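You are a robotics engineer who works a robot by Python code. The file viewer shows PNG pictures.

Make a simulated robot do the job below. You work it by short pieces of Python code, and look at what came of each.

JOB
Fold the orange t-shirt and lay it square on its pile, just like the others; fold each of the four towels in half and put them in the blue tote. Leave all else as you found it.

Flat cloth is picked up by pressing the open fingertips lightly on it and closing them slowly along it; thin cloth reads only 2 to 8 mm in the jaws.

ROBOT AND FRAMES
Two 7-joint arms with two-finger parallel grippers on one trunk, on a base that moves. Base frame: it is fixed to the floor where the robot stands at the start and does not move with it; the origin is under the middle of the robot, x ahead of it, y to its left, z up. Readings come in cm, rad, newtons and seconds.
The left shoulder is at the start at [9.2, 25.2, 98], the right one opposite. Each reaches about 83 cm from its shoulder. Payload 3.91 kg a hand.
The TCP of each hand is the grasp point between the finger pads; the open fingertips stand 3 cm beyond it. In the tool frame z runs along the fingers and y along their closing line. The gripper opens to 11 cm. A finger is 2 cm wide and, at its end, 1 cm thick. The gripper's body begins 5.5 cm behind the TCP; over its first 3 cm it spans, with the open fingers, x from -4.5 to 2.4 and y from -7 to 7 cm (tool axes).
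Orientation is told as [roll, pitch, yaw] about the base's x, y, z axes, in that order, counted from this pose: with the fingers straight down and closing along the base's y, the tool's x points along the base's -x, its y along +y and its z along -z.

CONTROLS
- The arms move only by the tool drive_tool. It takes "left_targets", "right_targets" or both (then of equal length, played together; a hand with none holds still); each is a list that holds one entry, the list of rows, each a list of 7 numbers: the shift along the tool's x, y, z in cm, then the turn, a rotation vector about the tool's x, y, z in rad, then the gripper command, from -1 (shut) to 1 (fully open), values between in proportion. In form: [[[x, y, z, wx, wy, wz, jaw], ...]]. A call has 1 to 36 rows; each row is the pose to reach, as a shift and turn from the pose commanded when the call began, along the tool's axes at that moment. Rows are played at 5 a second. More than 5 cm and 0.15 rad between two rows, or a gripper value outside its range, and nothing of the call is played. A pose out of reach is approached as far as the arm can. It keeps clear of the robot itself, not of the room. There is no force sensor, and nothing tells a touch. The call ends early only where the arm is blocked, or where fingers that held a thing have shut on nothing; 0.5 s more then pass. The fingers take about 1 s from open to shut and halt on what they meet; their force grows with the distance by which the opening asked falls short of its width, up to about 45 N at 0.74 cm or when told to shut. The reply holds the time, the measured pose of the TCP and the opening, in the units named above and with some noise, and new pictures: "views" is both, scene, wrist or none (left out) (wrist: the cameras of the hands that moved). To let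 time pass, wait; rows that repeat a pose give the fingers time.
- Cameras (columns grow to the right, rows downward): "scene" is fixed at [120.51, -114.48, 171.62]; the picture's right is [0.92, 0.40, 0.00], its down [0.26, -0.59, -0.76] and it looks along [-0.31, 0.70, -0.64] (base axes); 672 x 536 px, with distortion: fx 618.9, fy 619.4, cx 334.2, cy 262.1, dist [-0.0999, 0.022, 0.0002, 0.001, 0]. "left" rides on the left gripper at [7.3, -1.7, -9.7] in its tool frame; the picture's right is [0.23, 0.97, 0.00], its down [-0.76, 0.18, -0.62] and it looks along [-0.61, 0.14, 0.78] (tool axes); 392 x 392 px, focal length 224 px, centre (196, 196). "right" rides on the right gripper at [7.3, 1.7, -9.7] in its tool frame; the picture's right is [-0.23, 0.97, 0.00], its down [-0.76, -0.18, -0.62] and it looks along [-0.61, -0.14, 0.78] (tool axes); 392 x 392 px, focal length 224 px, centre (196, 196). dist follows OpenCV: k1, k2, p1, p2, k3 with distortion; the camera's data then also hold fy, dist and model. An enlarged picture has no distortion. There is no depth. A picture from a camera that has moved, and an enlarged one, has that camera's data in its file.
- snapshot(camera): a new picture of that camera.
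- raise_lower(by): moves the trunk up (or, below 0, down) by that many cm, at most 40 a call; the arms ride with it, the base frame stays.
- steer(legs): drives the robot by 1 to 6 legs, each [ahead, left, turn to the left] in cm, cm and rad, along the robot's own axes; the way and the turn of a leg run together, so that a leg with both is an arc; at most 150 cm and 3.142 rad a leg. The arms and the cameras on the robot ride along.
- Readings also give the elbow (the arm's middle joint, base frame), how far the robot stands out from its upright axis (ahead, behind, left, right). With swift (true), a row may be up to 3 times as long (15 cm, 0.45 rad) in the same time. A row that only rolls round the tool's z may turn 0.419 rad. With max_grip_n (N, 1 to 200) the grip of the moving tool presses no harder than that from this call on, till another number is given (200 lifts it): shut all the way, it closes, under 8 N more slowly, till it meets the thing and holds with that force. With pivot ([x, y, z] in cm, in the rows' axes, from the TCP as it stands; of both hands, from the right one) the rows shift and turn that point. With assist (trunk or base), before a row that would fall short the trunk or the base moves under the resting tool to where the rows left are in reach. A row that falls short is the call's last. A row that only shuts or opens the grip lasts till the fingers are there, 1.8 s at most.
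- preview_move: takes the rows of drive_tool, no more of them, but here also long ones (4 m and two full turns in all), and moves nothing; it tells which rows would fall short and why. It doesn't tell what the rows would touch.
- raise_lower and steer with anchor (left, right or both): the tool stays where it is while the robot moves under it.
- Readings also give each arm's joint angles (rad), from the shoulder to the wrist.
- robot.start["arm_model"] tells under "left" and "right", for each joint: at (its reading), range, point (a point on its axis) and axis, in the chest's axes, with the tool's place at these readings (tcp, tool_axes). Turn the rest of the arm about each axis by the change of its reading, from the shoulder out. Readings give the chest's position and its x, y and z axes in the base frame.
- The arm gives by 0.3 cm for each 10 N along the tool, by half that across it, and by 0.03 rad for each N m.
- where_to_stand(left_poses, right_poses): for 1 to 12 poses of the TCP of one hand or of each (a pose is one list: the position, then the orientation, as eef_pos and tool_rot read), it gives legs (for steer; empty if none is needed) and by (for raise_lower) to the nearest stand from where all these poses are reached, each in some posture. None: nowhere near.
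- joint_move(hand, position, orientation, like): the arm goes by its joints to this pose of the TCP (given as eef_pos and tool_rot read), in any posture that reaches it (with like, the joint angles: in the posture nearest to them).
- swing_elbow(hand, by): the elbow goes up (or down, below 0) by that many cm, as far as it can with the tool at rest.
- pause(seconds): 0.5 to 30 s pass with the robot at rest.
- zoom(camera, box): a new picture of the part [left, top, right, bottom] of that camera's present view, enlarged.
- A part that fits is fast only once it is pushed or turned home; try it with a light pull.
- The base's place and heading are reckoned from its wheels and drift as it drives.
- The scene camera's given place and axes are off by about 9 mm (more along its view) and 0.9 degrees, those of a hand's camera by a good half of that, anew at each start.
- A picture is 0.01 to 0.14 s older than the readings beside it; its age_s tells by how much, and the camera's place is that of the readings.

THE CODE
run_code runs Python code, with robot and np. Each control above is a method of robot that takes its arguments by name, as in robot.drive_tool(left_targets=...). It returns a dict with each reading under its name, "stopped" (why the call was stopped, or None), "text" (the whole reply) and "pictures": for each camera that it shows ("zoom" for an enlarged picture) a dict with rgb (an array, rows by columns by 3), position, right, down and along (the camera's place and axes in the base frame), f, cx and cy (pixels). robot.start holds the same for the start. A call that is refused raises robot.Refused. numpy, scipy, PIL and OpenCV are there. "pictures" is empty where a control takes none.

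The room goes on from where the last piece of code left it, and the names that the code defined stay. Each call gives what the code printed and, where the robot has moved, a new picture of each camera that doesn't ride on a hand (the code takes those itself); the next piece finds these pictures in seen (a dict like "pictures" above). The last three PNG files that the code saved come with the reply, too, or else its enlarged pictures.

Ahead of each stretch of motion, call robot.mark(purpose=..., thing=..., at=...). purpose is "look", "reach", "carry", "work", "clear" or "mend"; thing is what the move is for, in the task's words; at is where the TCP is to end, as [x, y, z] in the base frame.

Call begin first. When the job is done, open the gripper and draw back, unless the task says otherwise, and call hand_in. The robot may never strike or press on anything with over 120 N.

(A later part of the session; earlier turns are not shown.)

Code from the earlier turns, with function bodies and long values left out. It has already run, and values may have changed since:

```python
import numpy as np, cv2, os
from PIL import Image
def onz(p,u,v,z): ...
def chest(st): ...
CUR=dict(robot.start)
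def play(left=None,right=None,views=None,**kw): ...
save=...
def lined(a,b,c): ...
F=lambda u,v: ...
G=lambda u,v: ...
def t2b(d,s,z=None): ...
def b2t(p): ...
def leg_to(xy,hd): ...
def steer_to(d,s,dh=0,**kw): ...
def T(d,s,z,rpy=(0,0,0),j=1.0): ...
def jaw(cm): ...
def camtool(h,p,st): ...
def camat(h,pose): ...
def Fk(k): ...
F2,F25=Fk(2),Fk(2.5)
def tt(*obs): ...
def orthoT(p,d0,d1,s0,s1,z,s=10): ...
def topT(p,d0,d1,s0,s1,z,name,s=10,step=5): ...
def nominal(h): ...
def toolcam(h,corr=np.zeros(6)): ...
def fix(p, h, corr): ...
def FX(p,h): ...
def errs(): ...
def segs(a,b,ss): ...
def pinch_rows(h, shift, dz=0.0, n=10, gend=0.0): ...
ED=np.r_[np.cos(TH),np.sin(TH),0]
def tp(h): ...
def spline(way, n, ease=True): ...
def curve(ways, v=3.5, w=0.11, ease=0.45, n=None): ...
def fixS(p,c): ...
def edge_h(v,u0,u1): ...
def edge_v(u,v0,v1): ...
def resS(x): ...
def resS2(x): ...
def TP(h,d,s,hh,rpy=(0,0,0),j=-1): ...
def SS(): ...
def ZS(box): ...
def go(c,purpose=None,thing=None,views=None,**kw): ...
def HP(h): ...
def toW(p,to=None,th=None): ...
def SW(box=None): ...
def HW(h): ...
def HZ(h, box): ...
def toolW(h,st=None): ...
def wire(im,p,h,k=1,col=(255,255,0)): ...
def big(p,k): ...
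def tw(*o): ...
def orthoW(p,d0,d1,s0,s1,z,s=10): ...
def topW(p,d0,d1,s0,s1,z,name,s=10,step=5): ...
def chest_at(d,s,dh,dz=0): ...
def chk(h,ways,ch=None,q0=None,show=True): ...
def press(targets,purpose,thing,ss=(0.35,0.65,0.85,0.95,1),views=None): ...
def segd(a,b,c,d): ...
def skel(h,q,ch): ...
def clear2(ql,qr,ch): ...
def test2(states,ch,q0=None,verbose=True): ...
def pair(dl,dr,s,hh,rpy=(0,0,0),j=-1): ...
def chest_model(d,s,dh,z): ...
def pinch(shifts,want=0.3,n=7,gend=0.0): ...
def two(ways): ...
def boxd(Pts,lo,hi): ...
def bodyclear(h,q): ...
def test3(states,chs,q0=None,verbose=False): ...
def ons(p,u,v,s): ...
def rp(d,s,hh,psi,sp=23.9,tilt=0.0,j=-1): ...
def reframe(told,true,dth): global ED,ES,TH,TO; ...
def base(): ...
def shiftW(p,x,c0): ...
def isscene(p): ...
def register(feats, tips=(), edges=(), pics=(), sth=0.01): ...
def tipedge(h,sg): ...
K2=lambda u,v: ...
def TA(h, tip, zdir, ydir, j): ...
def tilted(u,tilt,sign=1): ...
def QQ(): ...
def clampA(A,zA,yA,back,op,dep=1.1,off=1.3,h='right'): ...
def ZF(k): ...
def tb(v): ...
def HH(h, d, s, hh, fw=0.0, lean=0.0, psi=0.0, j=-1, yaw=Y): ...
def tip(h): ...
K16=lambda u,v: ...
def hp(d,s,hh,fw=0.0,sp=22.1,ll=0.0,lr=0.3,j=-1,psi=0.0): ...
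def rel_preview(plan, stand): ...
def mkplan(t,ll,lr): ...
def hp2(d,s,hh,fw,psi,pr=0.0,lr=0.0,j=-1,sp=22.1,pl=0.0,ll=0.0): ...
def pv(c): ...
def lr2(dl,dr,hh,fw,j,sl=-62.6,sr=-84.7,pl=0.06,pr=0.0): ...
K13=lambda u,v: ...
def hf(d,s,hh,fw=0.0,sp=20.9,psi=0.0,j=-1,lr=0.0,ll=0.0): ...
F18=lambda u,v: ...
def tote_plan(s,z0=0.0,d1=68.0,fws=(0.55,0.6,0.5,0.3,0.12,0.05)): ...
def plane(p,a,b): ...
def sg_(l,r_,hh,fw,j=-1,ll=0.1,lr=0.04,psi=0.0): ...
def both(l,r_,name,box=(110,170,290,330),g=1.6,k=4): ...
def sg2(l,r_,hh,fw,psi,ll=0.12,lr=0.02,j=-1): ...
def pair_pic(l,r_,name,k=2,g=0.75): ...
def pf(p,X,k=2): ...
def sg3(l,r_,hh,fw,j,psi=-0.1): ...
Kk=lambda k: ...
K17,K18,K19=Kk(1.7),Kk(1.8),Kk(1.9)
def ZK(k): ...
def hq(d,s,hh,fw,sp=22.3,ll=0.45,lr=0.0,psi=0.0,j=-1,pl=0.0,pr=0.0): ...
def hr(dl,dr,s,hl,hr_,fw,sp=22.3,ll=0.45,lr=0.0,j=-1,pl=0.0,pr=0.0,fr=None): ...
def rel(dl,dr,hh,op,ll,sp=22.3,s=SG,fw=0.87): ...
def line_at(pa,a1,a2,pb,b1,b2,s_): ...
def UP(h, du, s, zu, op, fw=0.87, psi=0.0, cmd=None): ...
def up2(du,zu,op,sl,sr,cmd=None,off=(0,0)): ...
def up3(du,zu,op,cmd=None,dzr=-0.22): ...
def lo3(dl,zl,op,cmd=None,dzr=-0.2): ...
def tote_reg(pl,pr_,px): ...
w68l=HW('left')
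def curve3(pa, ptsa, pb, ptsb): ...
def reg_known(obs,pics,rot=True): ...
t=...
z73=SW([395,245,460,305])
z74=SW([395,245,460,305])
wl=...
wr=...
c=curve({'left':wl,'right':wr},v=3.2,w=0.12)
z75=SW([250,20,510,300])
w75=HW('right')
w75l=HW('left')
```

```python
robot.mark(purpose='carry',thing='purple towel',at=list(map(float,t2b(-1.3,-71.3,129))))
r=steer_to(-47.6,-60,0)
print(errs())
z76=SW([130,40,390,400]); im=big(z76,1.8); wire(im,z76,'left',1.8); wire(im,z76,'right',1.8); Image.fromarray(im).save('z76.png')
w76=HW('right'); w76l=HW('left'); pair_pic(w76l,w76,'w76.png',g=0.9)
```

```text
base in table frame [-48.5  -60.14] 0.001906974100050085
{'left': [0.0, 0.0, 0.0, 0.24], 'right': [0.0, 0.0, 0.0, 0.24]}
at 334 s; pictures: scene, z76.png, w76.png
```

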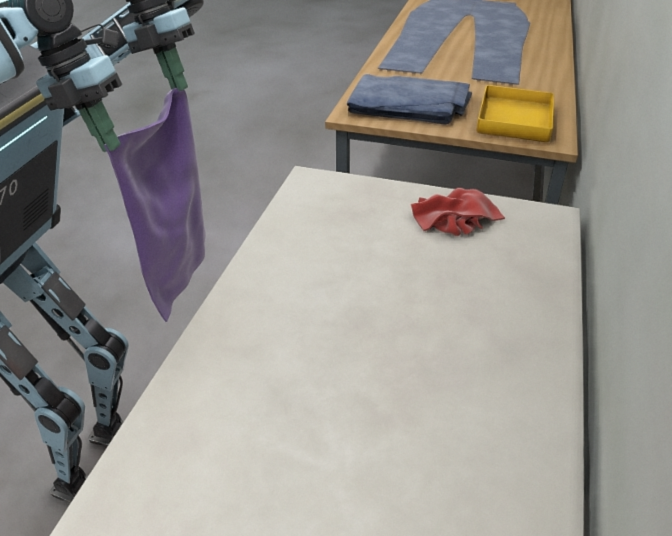

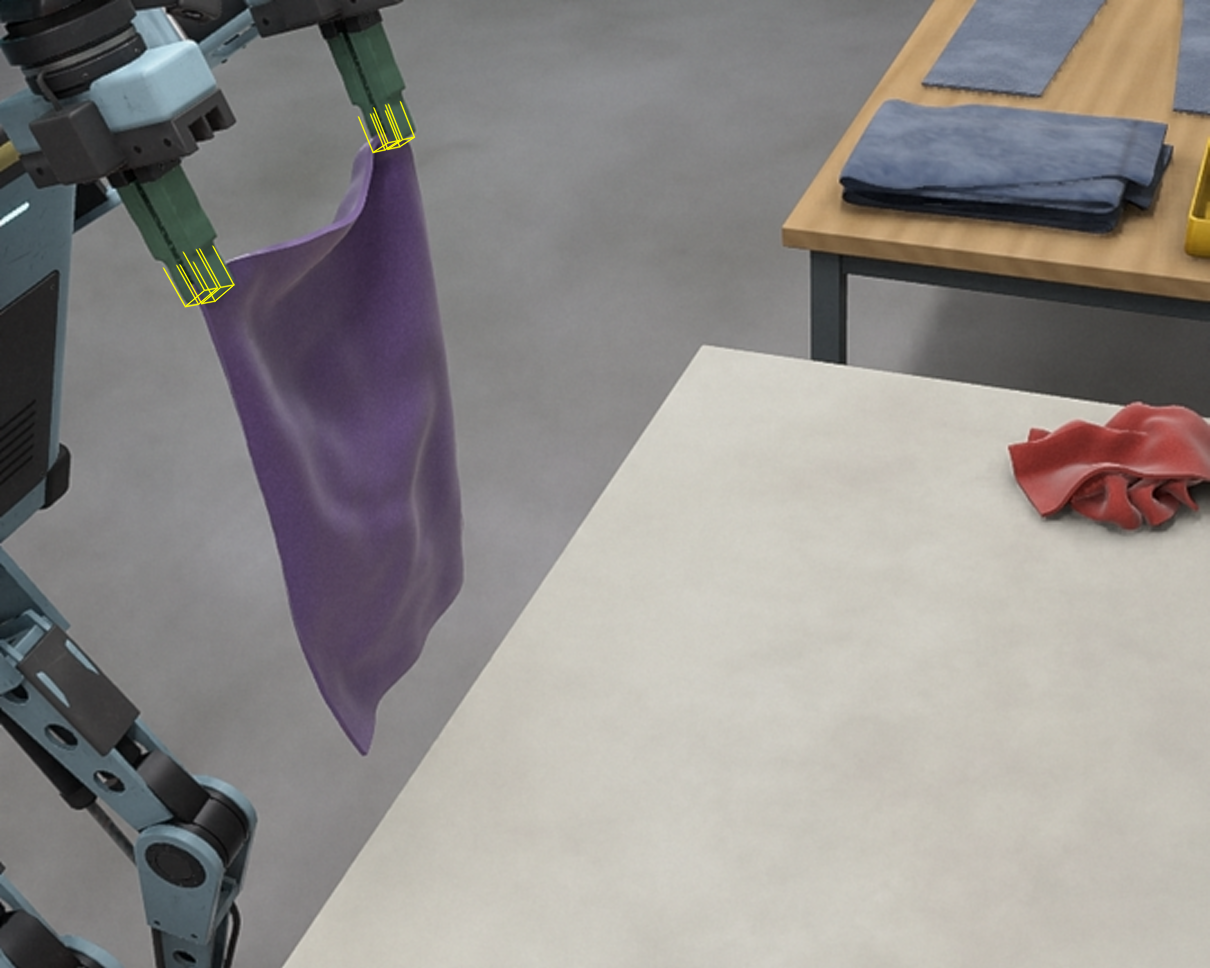

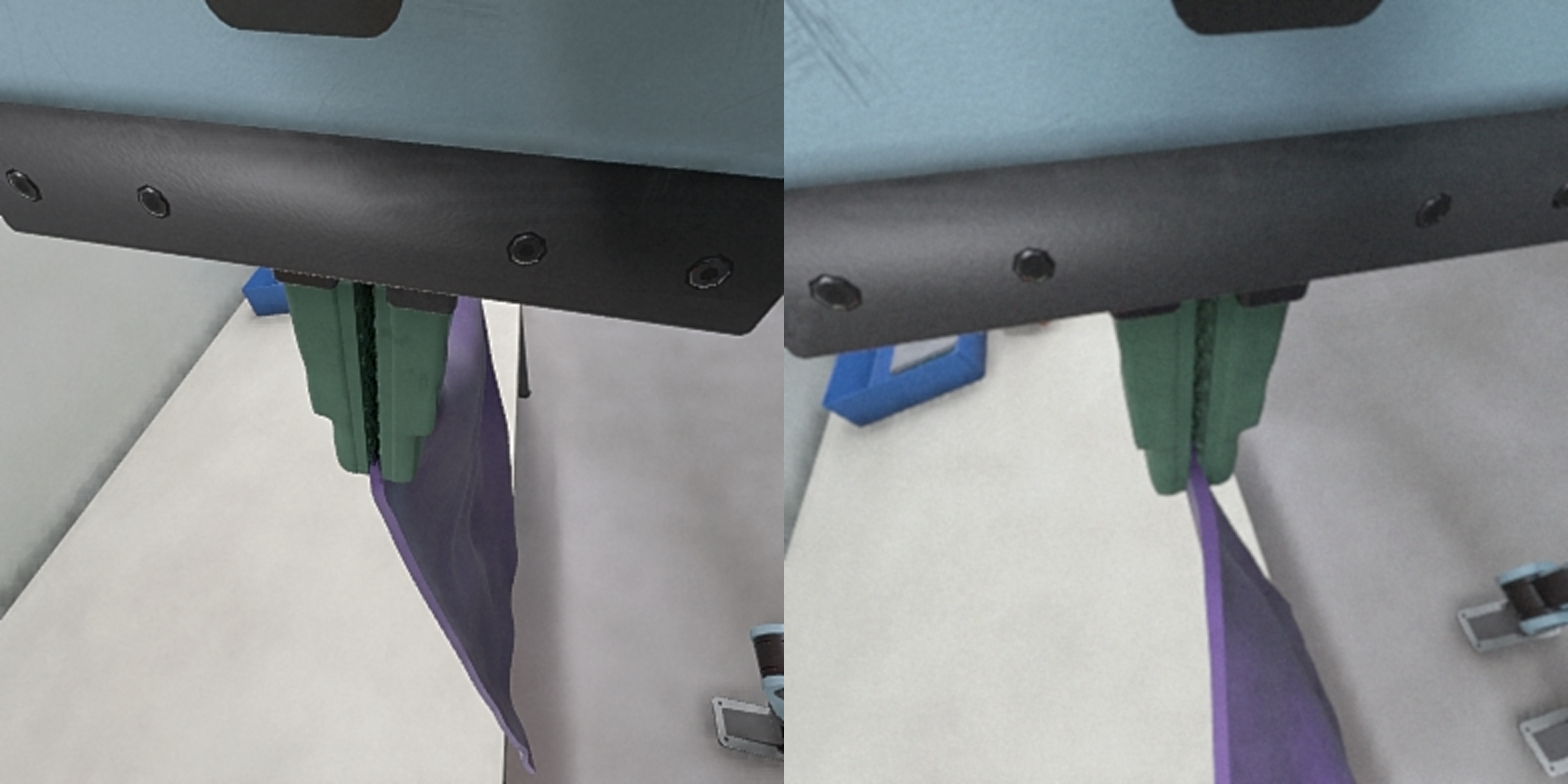

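```python
print(tip('left'),tip('right'))
SG=-60.8
def hs(d,hh,fw,sp=23.3,s=None,pr=0.0,dd=0.0,j=-1): return hr(d+dd/2,d-dd/2,SG if s is None else s,hh,hh,fw,sp=sp,ll=0.05,pr=pr,j=j)
lay=[hs(-5.8,40.5,0.15,23.0,-60.4),hs(-5.5,34,0.1),hs(6,28,0.35),hs(16,22,0.58),hs(23.5,18,0.76,pr=-0.03),hs(27.2,16.8,0.82,pr=-0.04)]
c=curve(two(lay),v=2.6,ease=0.55); print(len(c['left']))
r=go(c,'work','purple towel')
z77=SW([130,220,370,420]); save(z77,'z77.png',1.7,False)
topW(z77,-8,35,-82,-38,80.35,'t77.png',16)
```

```text
[ -2.56 -49.17 126.11] [ -2.56 -71.66 126.37]
19
{'left': [-0.03, 0.04, 0.01, 0.24], 'right': [-0.03, -0.02, 0.0, 0.24]}
at 341 s; pictures: scene, z77.png, t77.png
```

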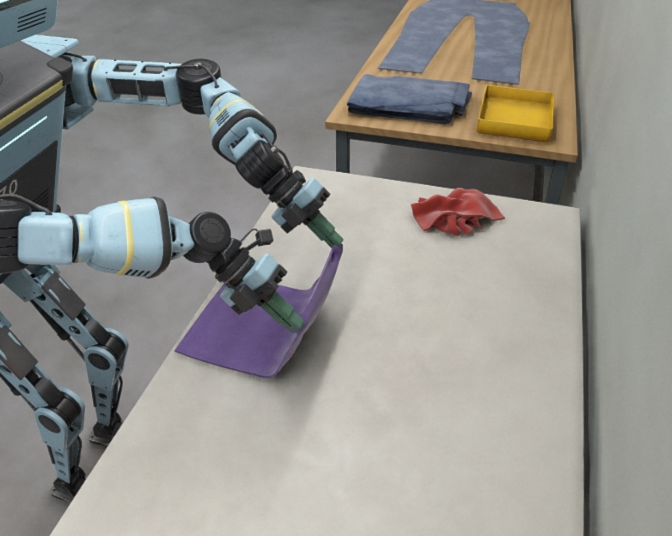

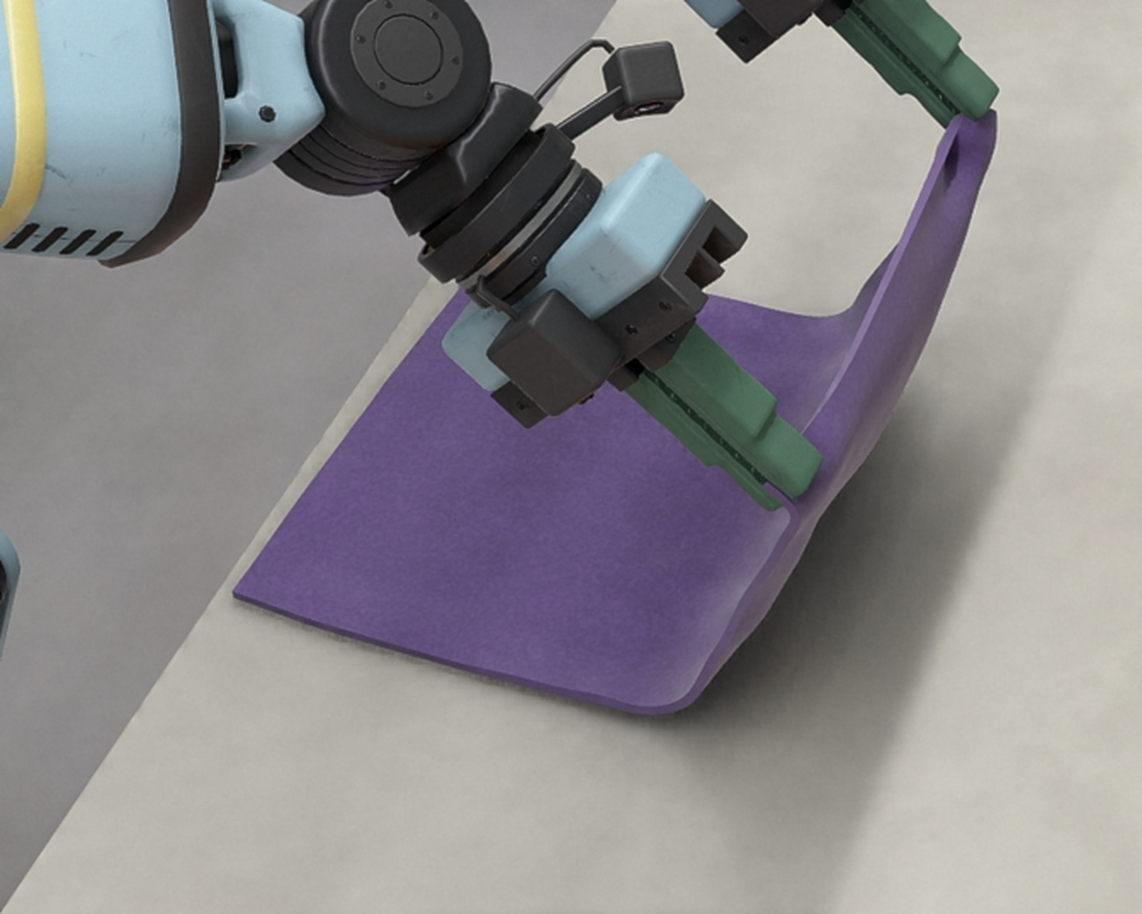

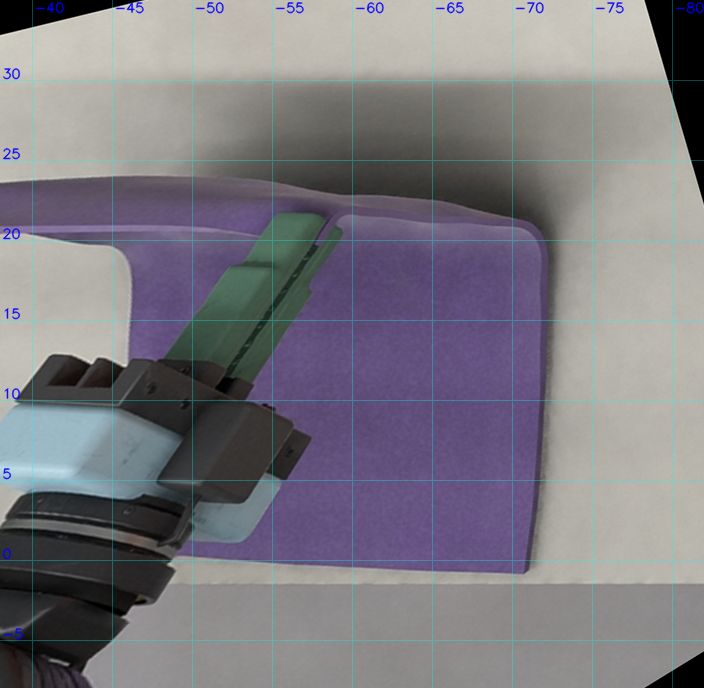

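```python
fold=[hs(18,17.7,0.84,s=-59.6,pr=-0.05,dd=0.6),hs(7.3,12.2,0.87,s=-58.6,pr=-0.06,dd=1.2),hs(2.7,6.4,0.87,s=-58.2,pr=-0.06,dd=1.3),hs(0.65,1.9,0.87,s=-58.1,pr=-0.06,dd=1.3)]
c=curve(two(fold),v=2.6); print(len(c['left']))
r=go(c,'work','purple towel')
z78=SW([140,235,320,390]); im=big(z78,1.7); wire(im,z78,'left',1.7); wire(im,z78,'right',1.7); Image.fromarray(im).save('z78.png')
w78=HW('right'); w78l=HW('left'); pair_pic(w78l,w78,'w78.png',g=0.9)
both(None,None,'b78.png',g=1.25)
```

```text
14
{'left': [-0.05, -0.03, 0.03, 0.24], 'right': [-0.06, -0.01, -0.03, 0.24]}
at 345 s; pictures: scene, z78.png, w78.png, b78.png
```

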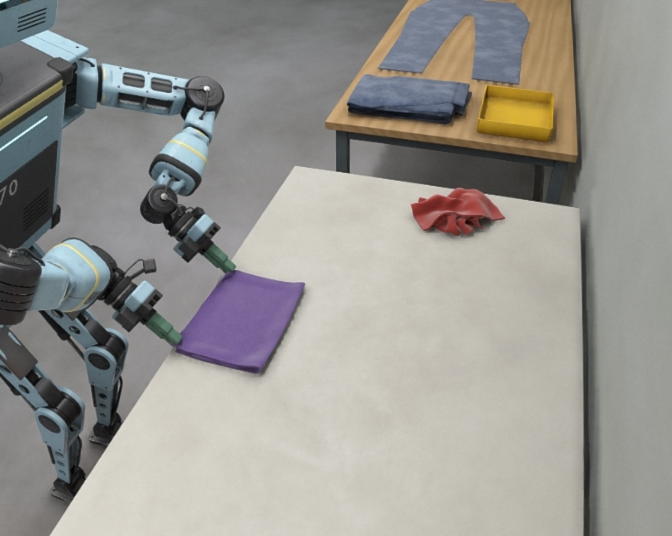

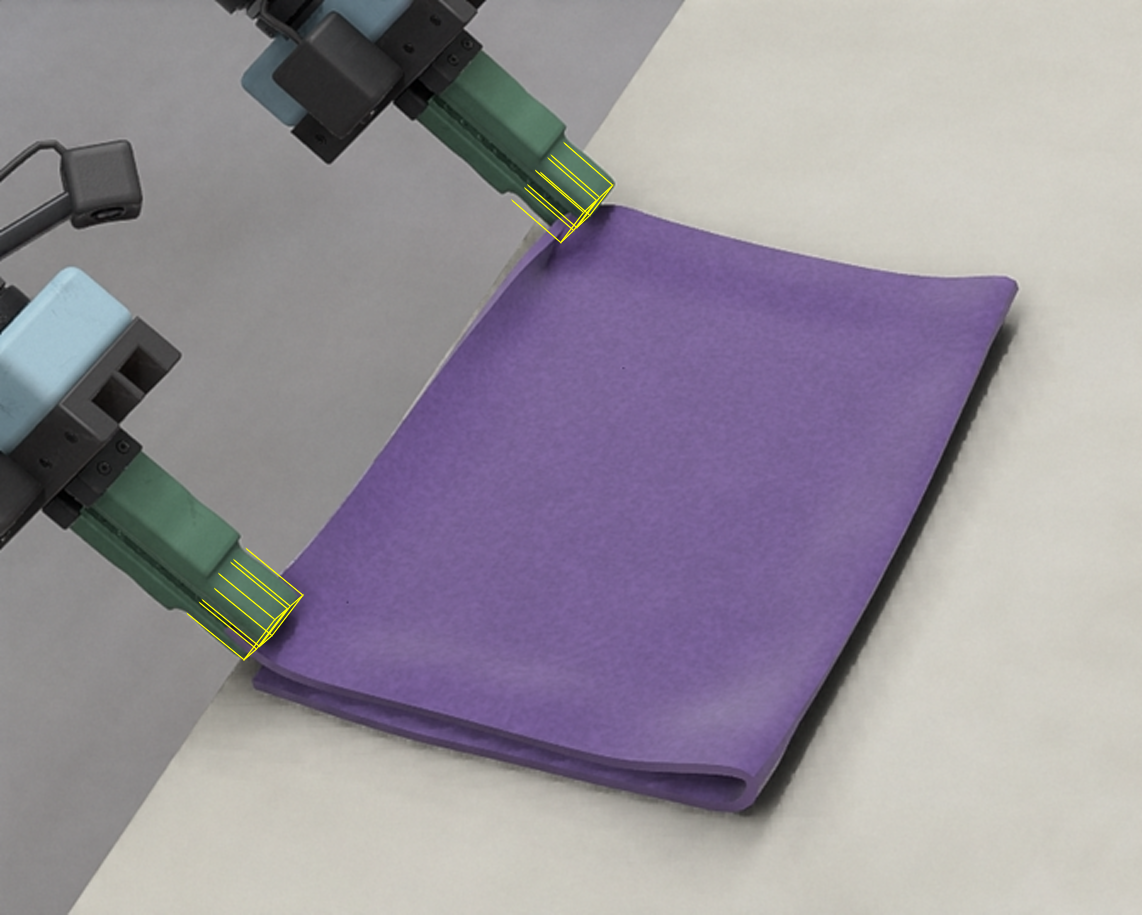

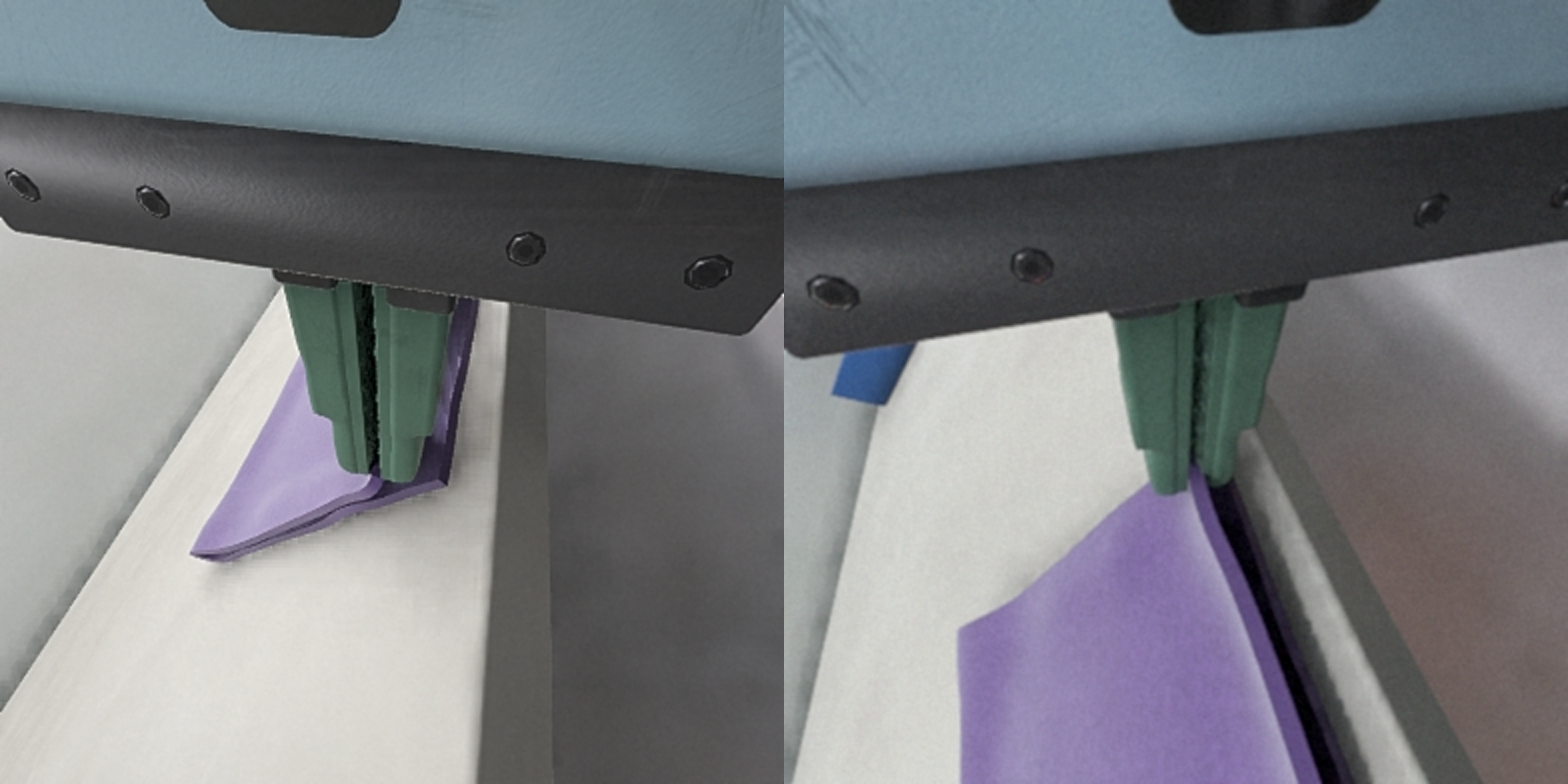

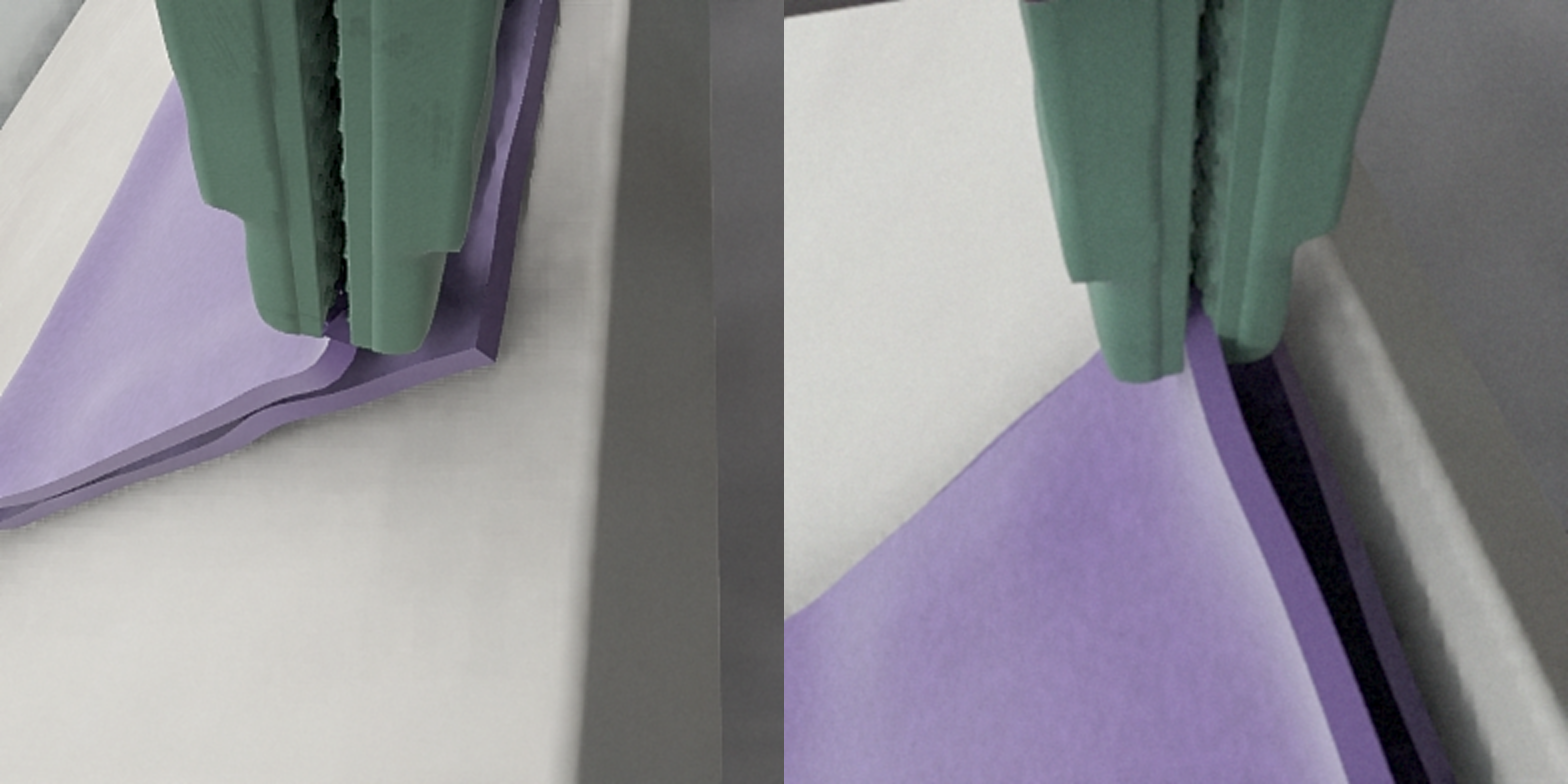

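```python
print(tip('left'),tip('right'))
print('L bottom',onz(w78l,*F2(447,486),80.15),onz(w78l,*F2(438,479),80.5),'table',onz(w78l,*F2(497,480),80.1),onz(w78l,*F2(480,770),80.1))
print('R bottom',onz(w78,*F2(1233-784,490),80.7),onz(w78,*F2(1325-784,730),80.7),'table',onz(w78,*F2(1283-784,480),80.35),onz(w78,*F2(1428-784,775),80.35))
print('scene',onz(z78,*K17(252,679),80.4))
```

```text
[  1.3  -46.45  82.05] [  0.   -69.75  82.1 ]
L bottom [ -0.24 -45.68  80.15] [ -0.18 -45.75  80.5 ] table [ -2.14 -45.35  80.1 ] [ -2.29 -39.18  80.1 ]
R bottom [ -0.39 -68.79  80.7 ] [ -0.27 -62.54  80.7 ] table [ -1.95 -68.22  80.35] [ -1.93 -61.35  80.35]
scene [ -0.66 -70.79  80.4 ]
at 345 s; pictures: none, as the robot has not moved
```

```python
def lrp(dl,dr,hh,op,sl=-46.5,sr=-69.75,fw=0.87): return (HH('left',dl,sl,hh,fw,0.02,0,jaw(op)),HH('right',dr,sr,hh-0.2,fw,0,-0.05,jaw(op)))
ways=[lrp(0.5,0.0,1.8,0),lrp(0.7,0.3,2.2,1.4),lrp(0.1,-0.3,2.6,2.4),lrp(-0.9,-1.3,3.1,4.0,-46.7,-69.6)]
r=go(two(ways),'clear','purple towel')
SL,SR=-47.2,-69.3
def upx(dl,dr,zl,zr_,op,cmd=None): return (UP('left',dl,SL,zl,op,cmd=cmd),UP('right',dr,SR,zr_,op,psi=-0.04,cmd=cmd))
ways=[upx(0.7,0.4,5.0,4.8,5.8),upx(1.5,1.2,4.6,4.4,7.4),upx(2.2,1.9,3.0,2.8,8.5),upx(2.6,2.25,1.4,1.2,8.7),upx(2.7,2.3,0.75,0.55,8.7),upx(2.7,2.3,0.45,0.25,8.7)]
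r=go(two(ways),'reach','purple towel')
both(None,None,'b79.png',box=(70,150,330,330),g=1.25)
z79=SW([140,235,320,390]); save(z79,'z79.png',1.6,False)
```

```text
{'left': [-0.04, 0.04, 0.02, 4.01], 'right': [-0.05, -0.05, 0.06, 3.94]}
{'left': [-0.01, -0.01, 0.18, 8.84], 'right': [0.0, -0.02, 0.14, 8.74]}
at 347 s; pictures: scene, b79.png, z79.png
```

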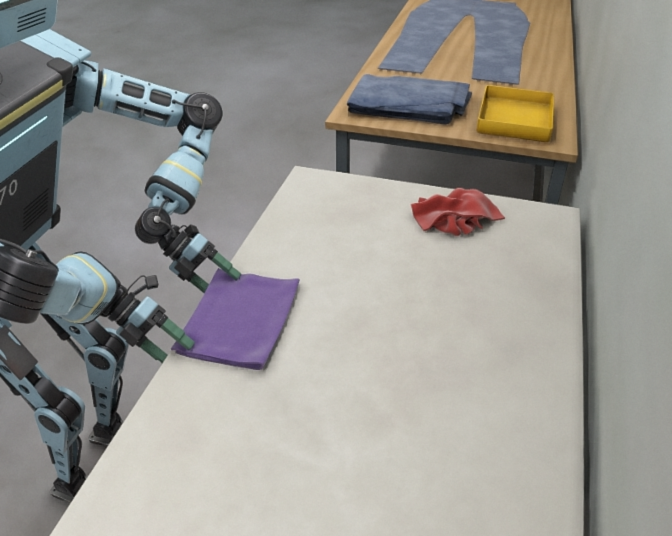

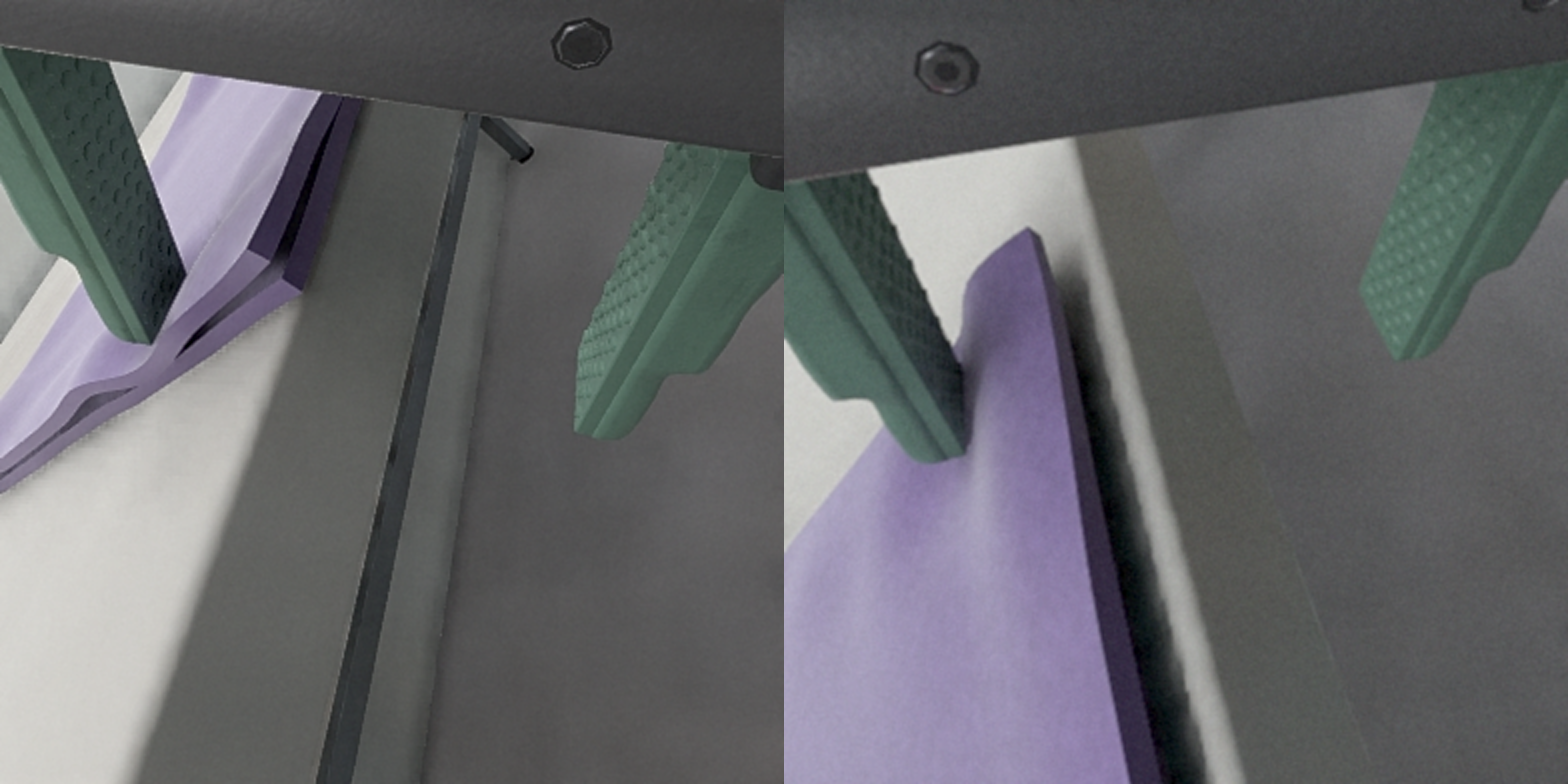

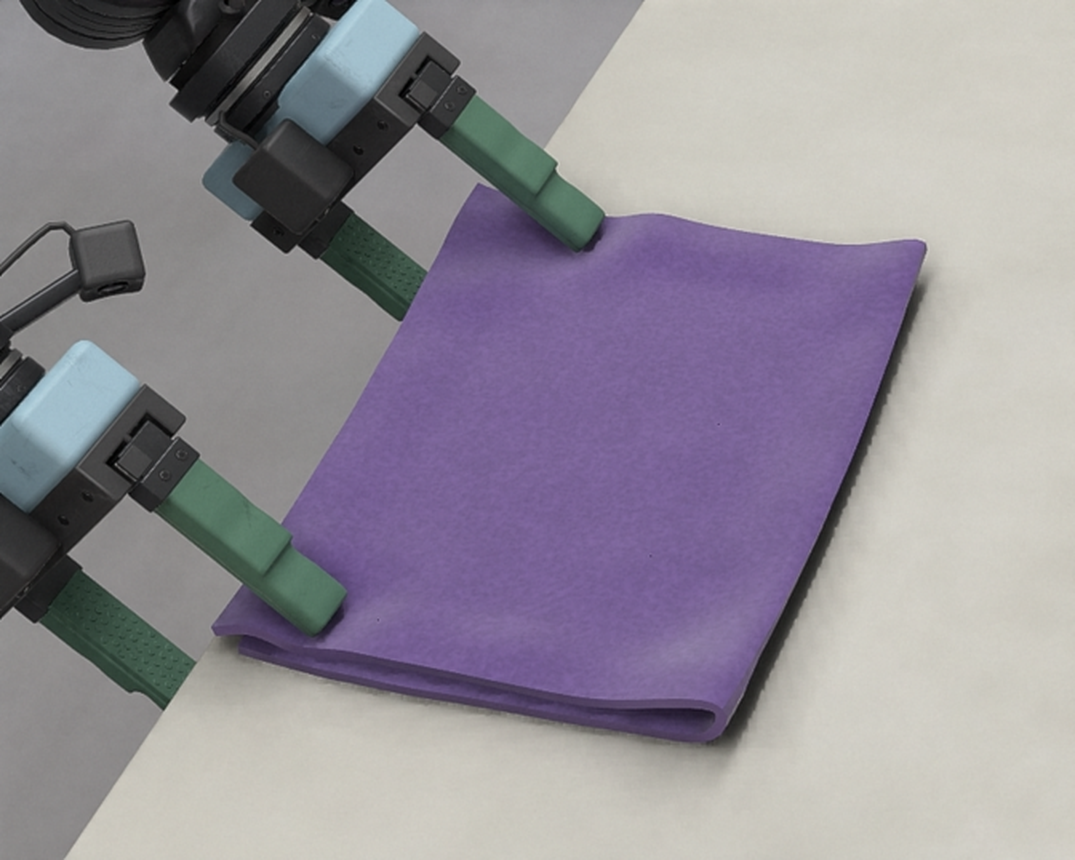

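```python
def ul(l,r_,cmd=None): return (UP('left',l[0],SL,l[1],l[2],cmd=cmd),UP('right',r_[0],SR,r_[1],r_[2],psi=-0.04,cmd=cmd))
def lo(dl,zl,op,dz=0.0): return (dl+op*np.cos(0.87),zl+op*np.sin(0.87)+dz,op)
ways=[ul((2.3,.45,8.5),(1.7,.25,8.5)),ul((1.8,.45,7.7),(0.9,.25,7.4)),ul((1.25,.45,6.8),(0.1,.25,6.1)),ul((0.7,.45,5.9),(-0.7,.25,4.8)),ul((0.25,.45,5.0),(-1.4,.25,3.7))]
for (a,z_,op),cmd in[((-3.05,-2.3,4.0),None),((-2.7,-1.85,3.5),None),((-2.65,-1.2,2.7),None),((-2.8,-0.5,1.85),None),((-2.85,0.1,1.1),None),((-2.85,0.45,0.55),0.0),((-2.85,0.45,0.55),0.0)]:
    ways.append(ul(lo(a,z_,op),lo(a+0.1 if op<4 else -3.25,z_ if op<4 else -2.05,op if op<4 else 3.6,-0.15),cmd))
r=go(two(ways),'reach','purple towel')
both(None,None,'b80.png',box=(100,160,300,330),g=1.25)
z80=SW([150,320,220,378]); save(z80,'z80.png',1.3,False)
```

```text
{'left': [-0.05, -0.01, 0.15, 0.58], 'right': [-0.01, -0.0, 0.09, 0.51]}
at 350 s; pictures: scene, b80.png, z80.png
```

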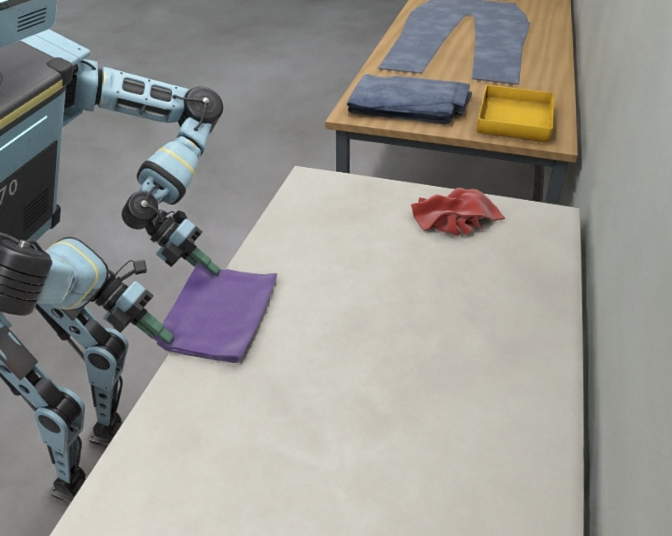

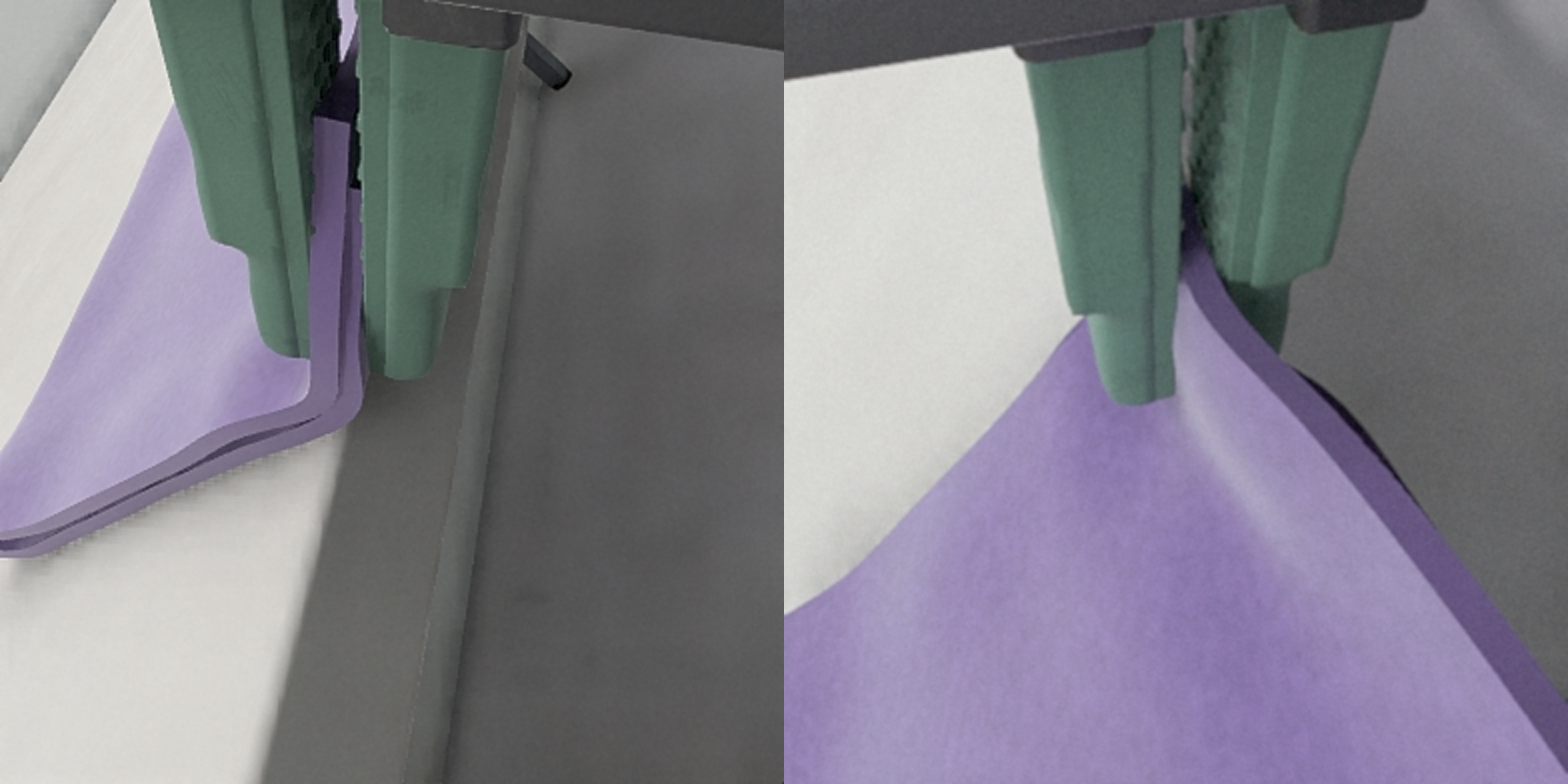

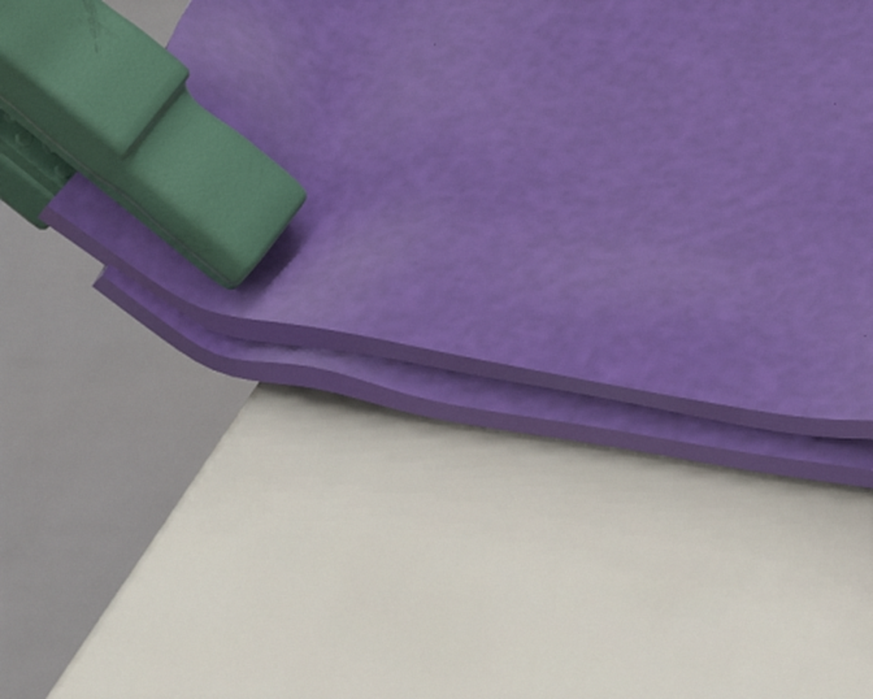

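```python
def ht(d,s,hh,fw,dd=0.0,dh=0.0,sp=22.1,j=-1): return (HH('left',d+dd/2,s+sp/2,hh-dh/2,fw,0,0,j),HH('right',d-dd/2,s-sp/2,hh+dh/2,fw,0,0,j))
ways=[ht(-2.2,-58.4,5,0.8,0,0.2),ht(2.5,-60.5,17,0.45,0,0.8),ht(7.5,-64,29,0.2,0,1.2)]
c=curve(two(ways),v=3.0)
r=go(c,'carry','purple towel')
z81=SW([130,130,330,340]); save(z81,'z81.png',1.4,False)
w81l=HW('left'); 
robot.mark(purpose='carry',thing='purple towel',at=list(map(float,t2b(42,-163,112))))
r=steer_to(-13.8,-148,0)
print(errs())
w82=HW('right'); w82l=HW('left'); pair_pic(w82l,w82,'w82.png',g=0.9)
```

```text
{'left': [-0.04, -0.01, 0.07, 0.51], 'right': [-0.03, -0.01, 0.03, 0.48]}
base in table frame [ -13.17 -149.72] 0.0169069741000501
{'left': [0.0, 0.0, 0.0, 0.51], 'right': [0.0, 0.0, 0.0, 0.48]}
at 362 s; pictures: scene, z81.png, w82.png
```

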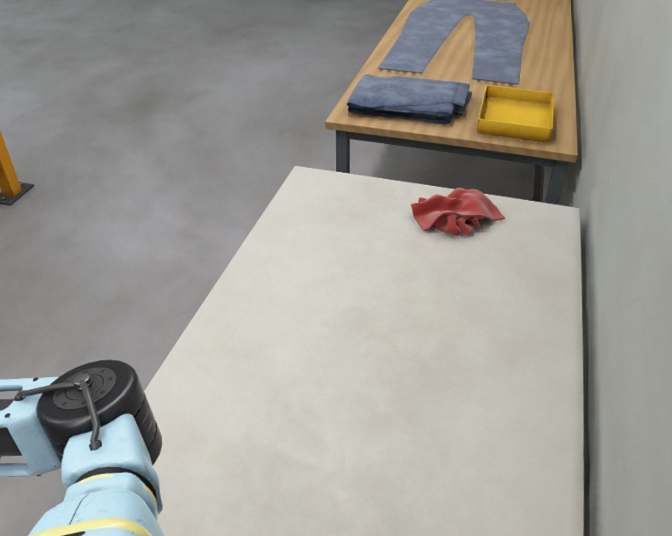

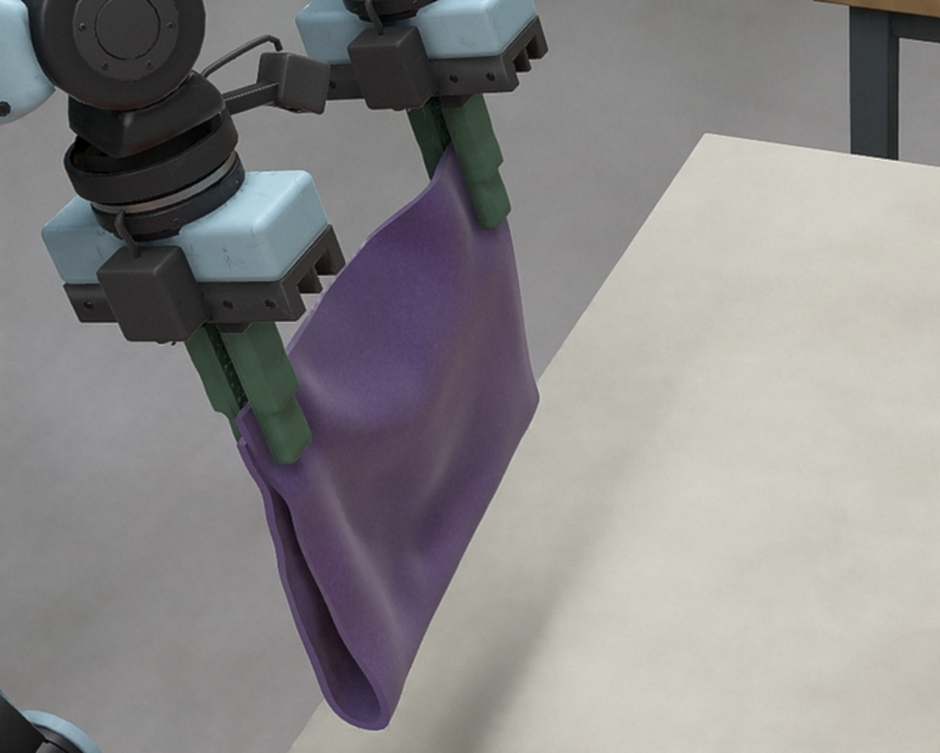

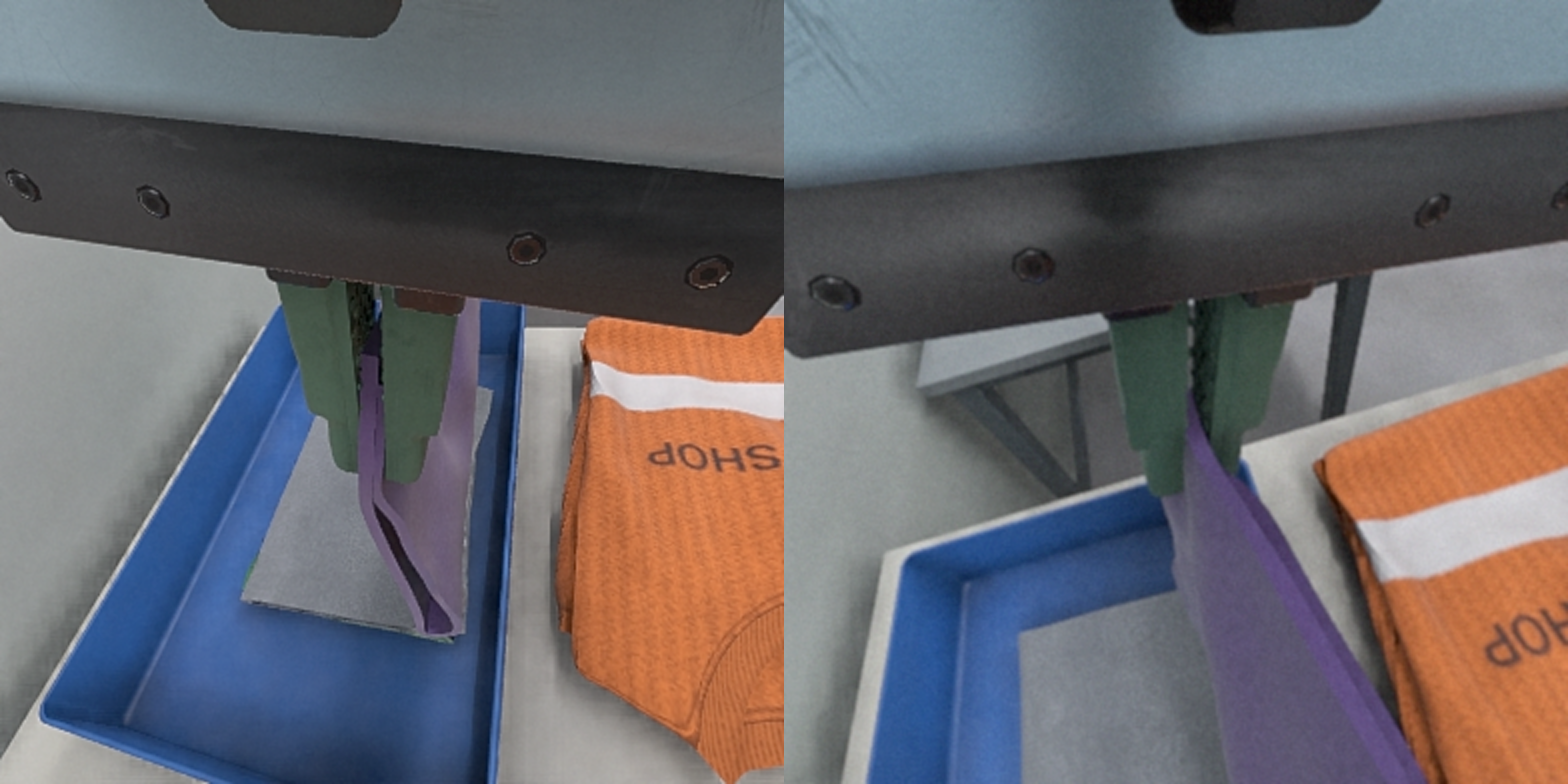

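```python
print('hang L',tw((z81,*Kk(1.4)(539,398)),(w81l,*F2(437,636))))
tote_reg(w82l,w82,{'fFL':(126,721),'rFL':(41,718),'fFR':(966-784,583),'rFR':(904-784,558)})
print(base(),tip('left'),tip('right'))
print('near rim',onz(w82l,*F2(524,320),89),onz(w82l,*F2(497,770),89))
print('grey far L',tw((w82l,*F2(242,600)),(w68l,*F2(227,570))),onz(w82l,*F2(242,600),83),'near L',onz(w82l,*F2(465,634),83),'far R',onz(w82,*F2(1020-784,633),83.3),'near R',onz(w82l,*F2(492,390),83))
```

```text
hang L (array([  7.46, -50.25,  94.78]), array([0.69, 0.69]))
shift [-0.77  0.52] rot -0.010 res [[0.24, -0.18], [-0.24, 0.4], [-0.09, -0.06], [0.1, -0.17]]
[ -13.9  -148.37    0.01] [  42.46 -141.4   108.61] [  42.55 -163.49  110.04]
near rim [  38.66 -169.88   89.  ] [  38.59 -134.47   89.  ]
grey far L (array([  61.19, -141.15,   81.72]), array([0., 0.])) [  60.41 -140.92   83.  ] near L [  41.58 -141.77   83.  ] far R [  61.11 -167.12   83.3 ] near R [  41.61 -165.56   83.  ]
at 362 s; pictures: none, as the robot has not moved
```

```python
S0=-154.2
ways=[ht(52,-153.4,27,0.36,0,1.2),ht(59.5,S0,21.8,0.5,0,1.2),ht(59.8,S0,18.1,0.5,0,1.2),ht(56.3,S0,15.8,0.45,0.3,1.1),ht(51.5,S0,11.9,0.4,0.7,0.8),ht(48,S0,7.7,0.37,1.1,0.4),ht(46.6,S0,4.9,0.35,1.25,0)]
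c=curve(two(ways),v=2.0,w=0.08,ease=0.3); print(len(c['left']))
r=go(c,'carry','purple towel')
w83=HW('right'); w83l=HW('left'); pair_pic(w83l,w83,'w83.png',g=0.85)
```

```text
21
{'left': [0.02, -0.02, 0.0, 0.51], 'right': [0.04, 0.02, 0.0, 0.48]}
at 368 s; pictures: scene, w83.png
```

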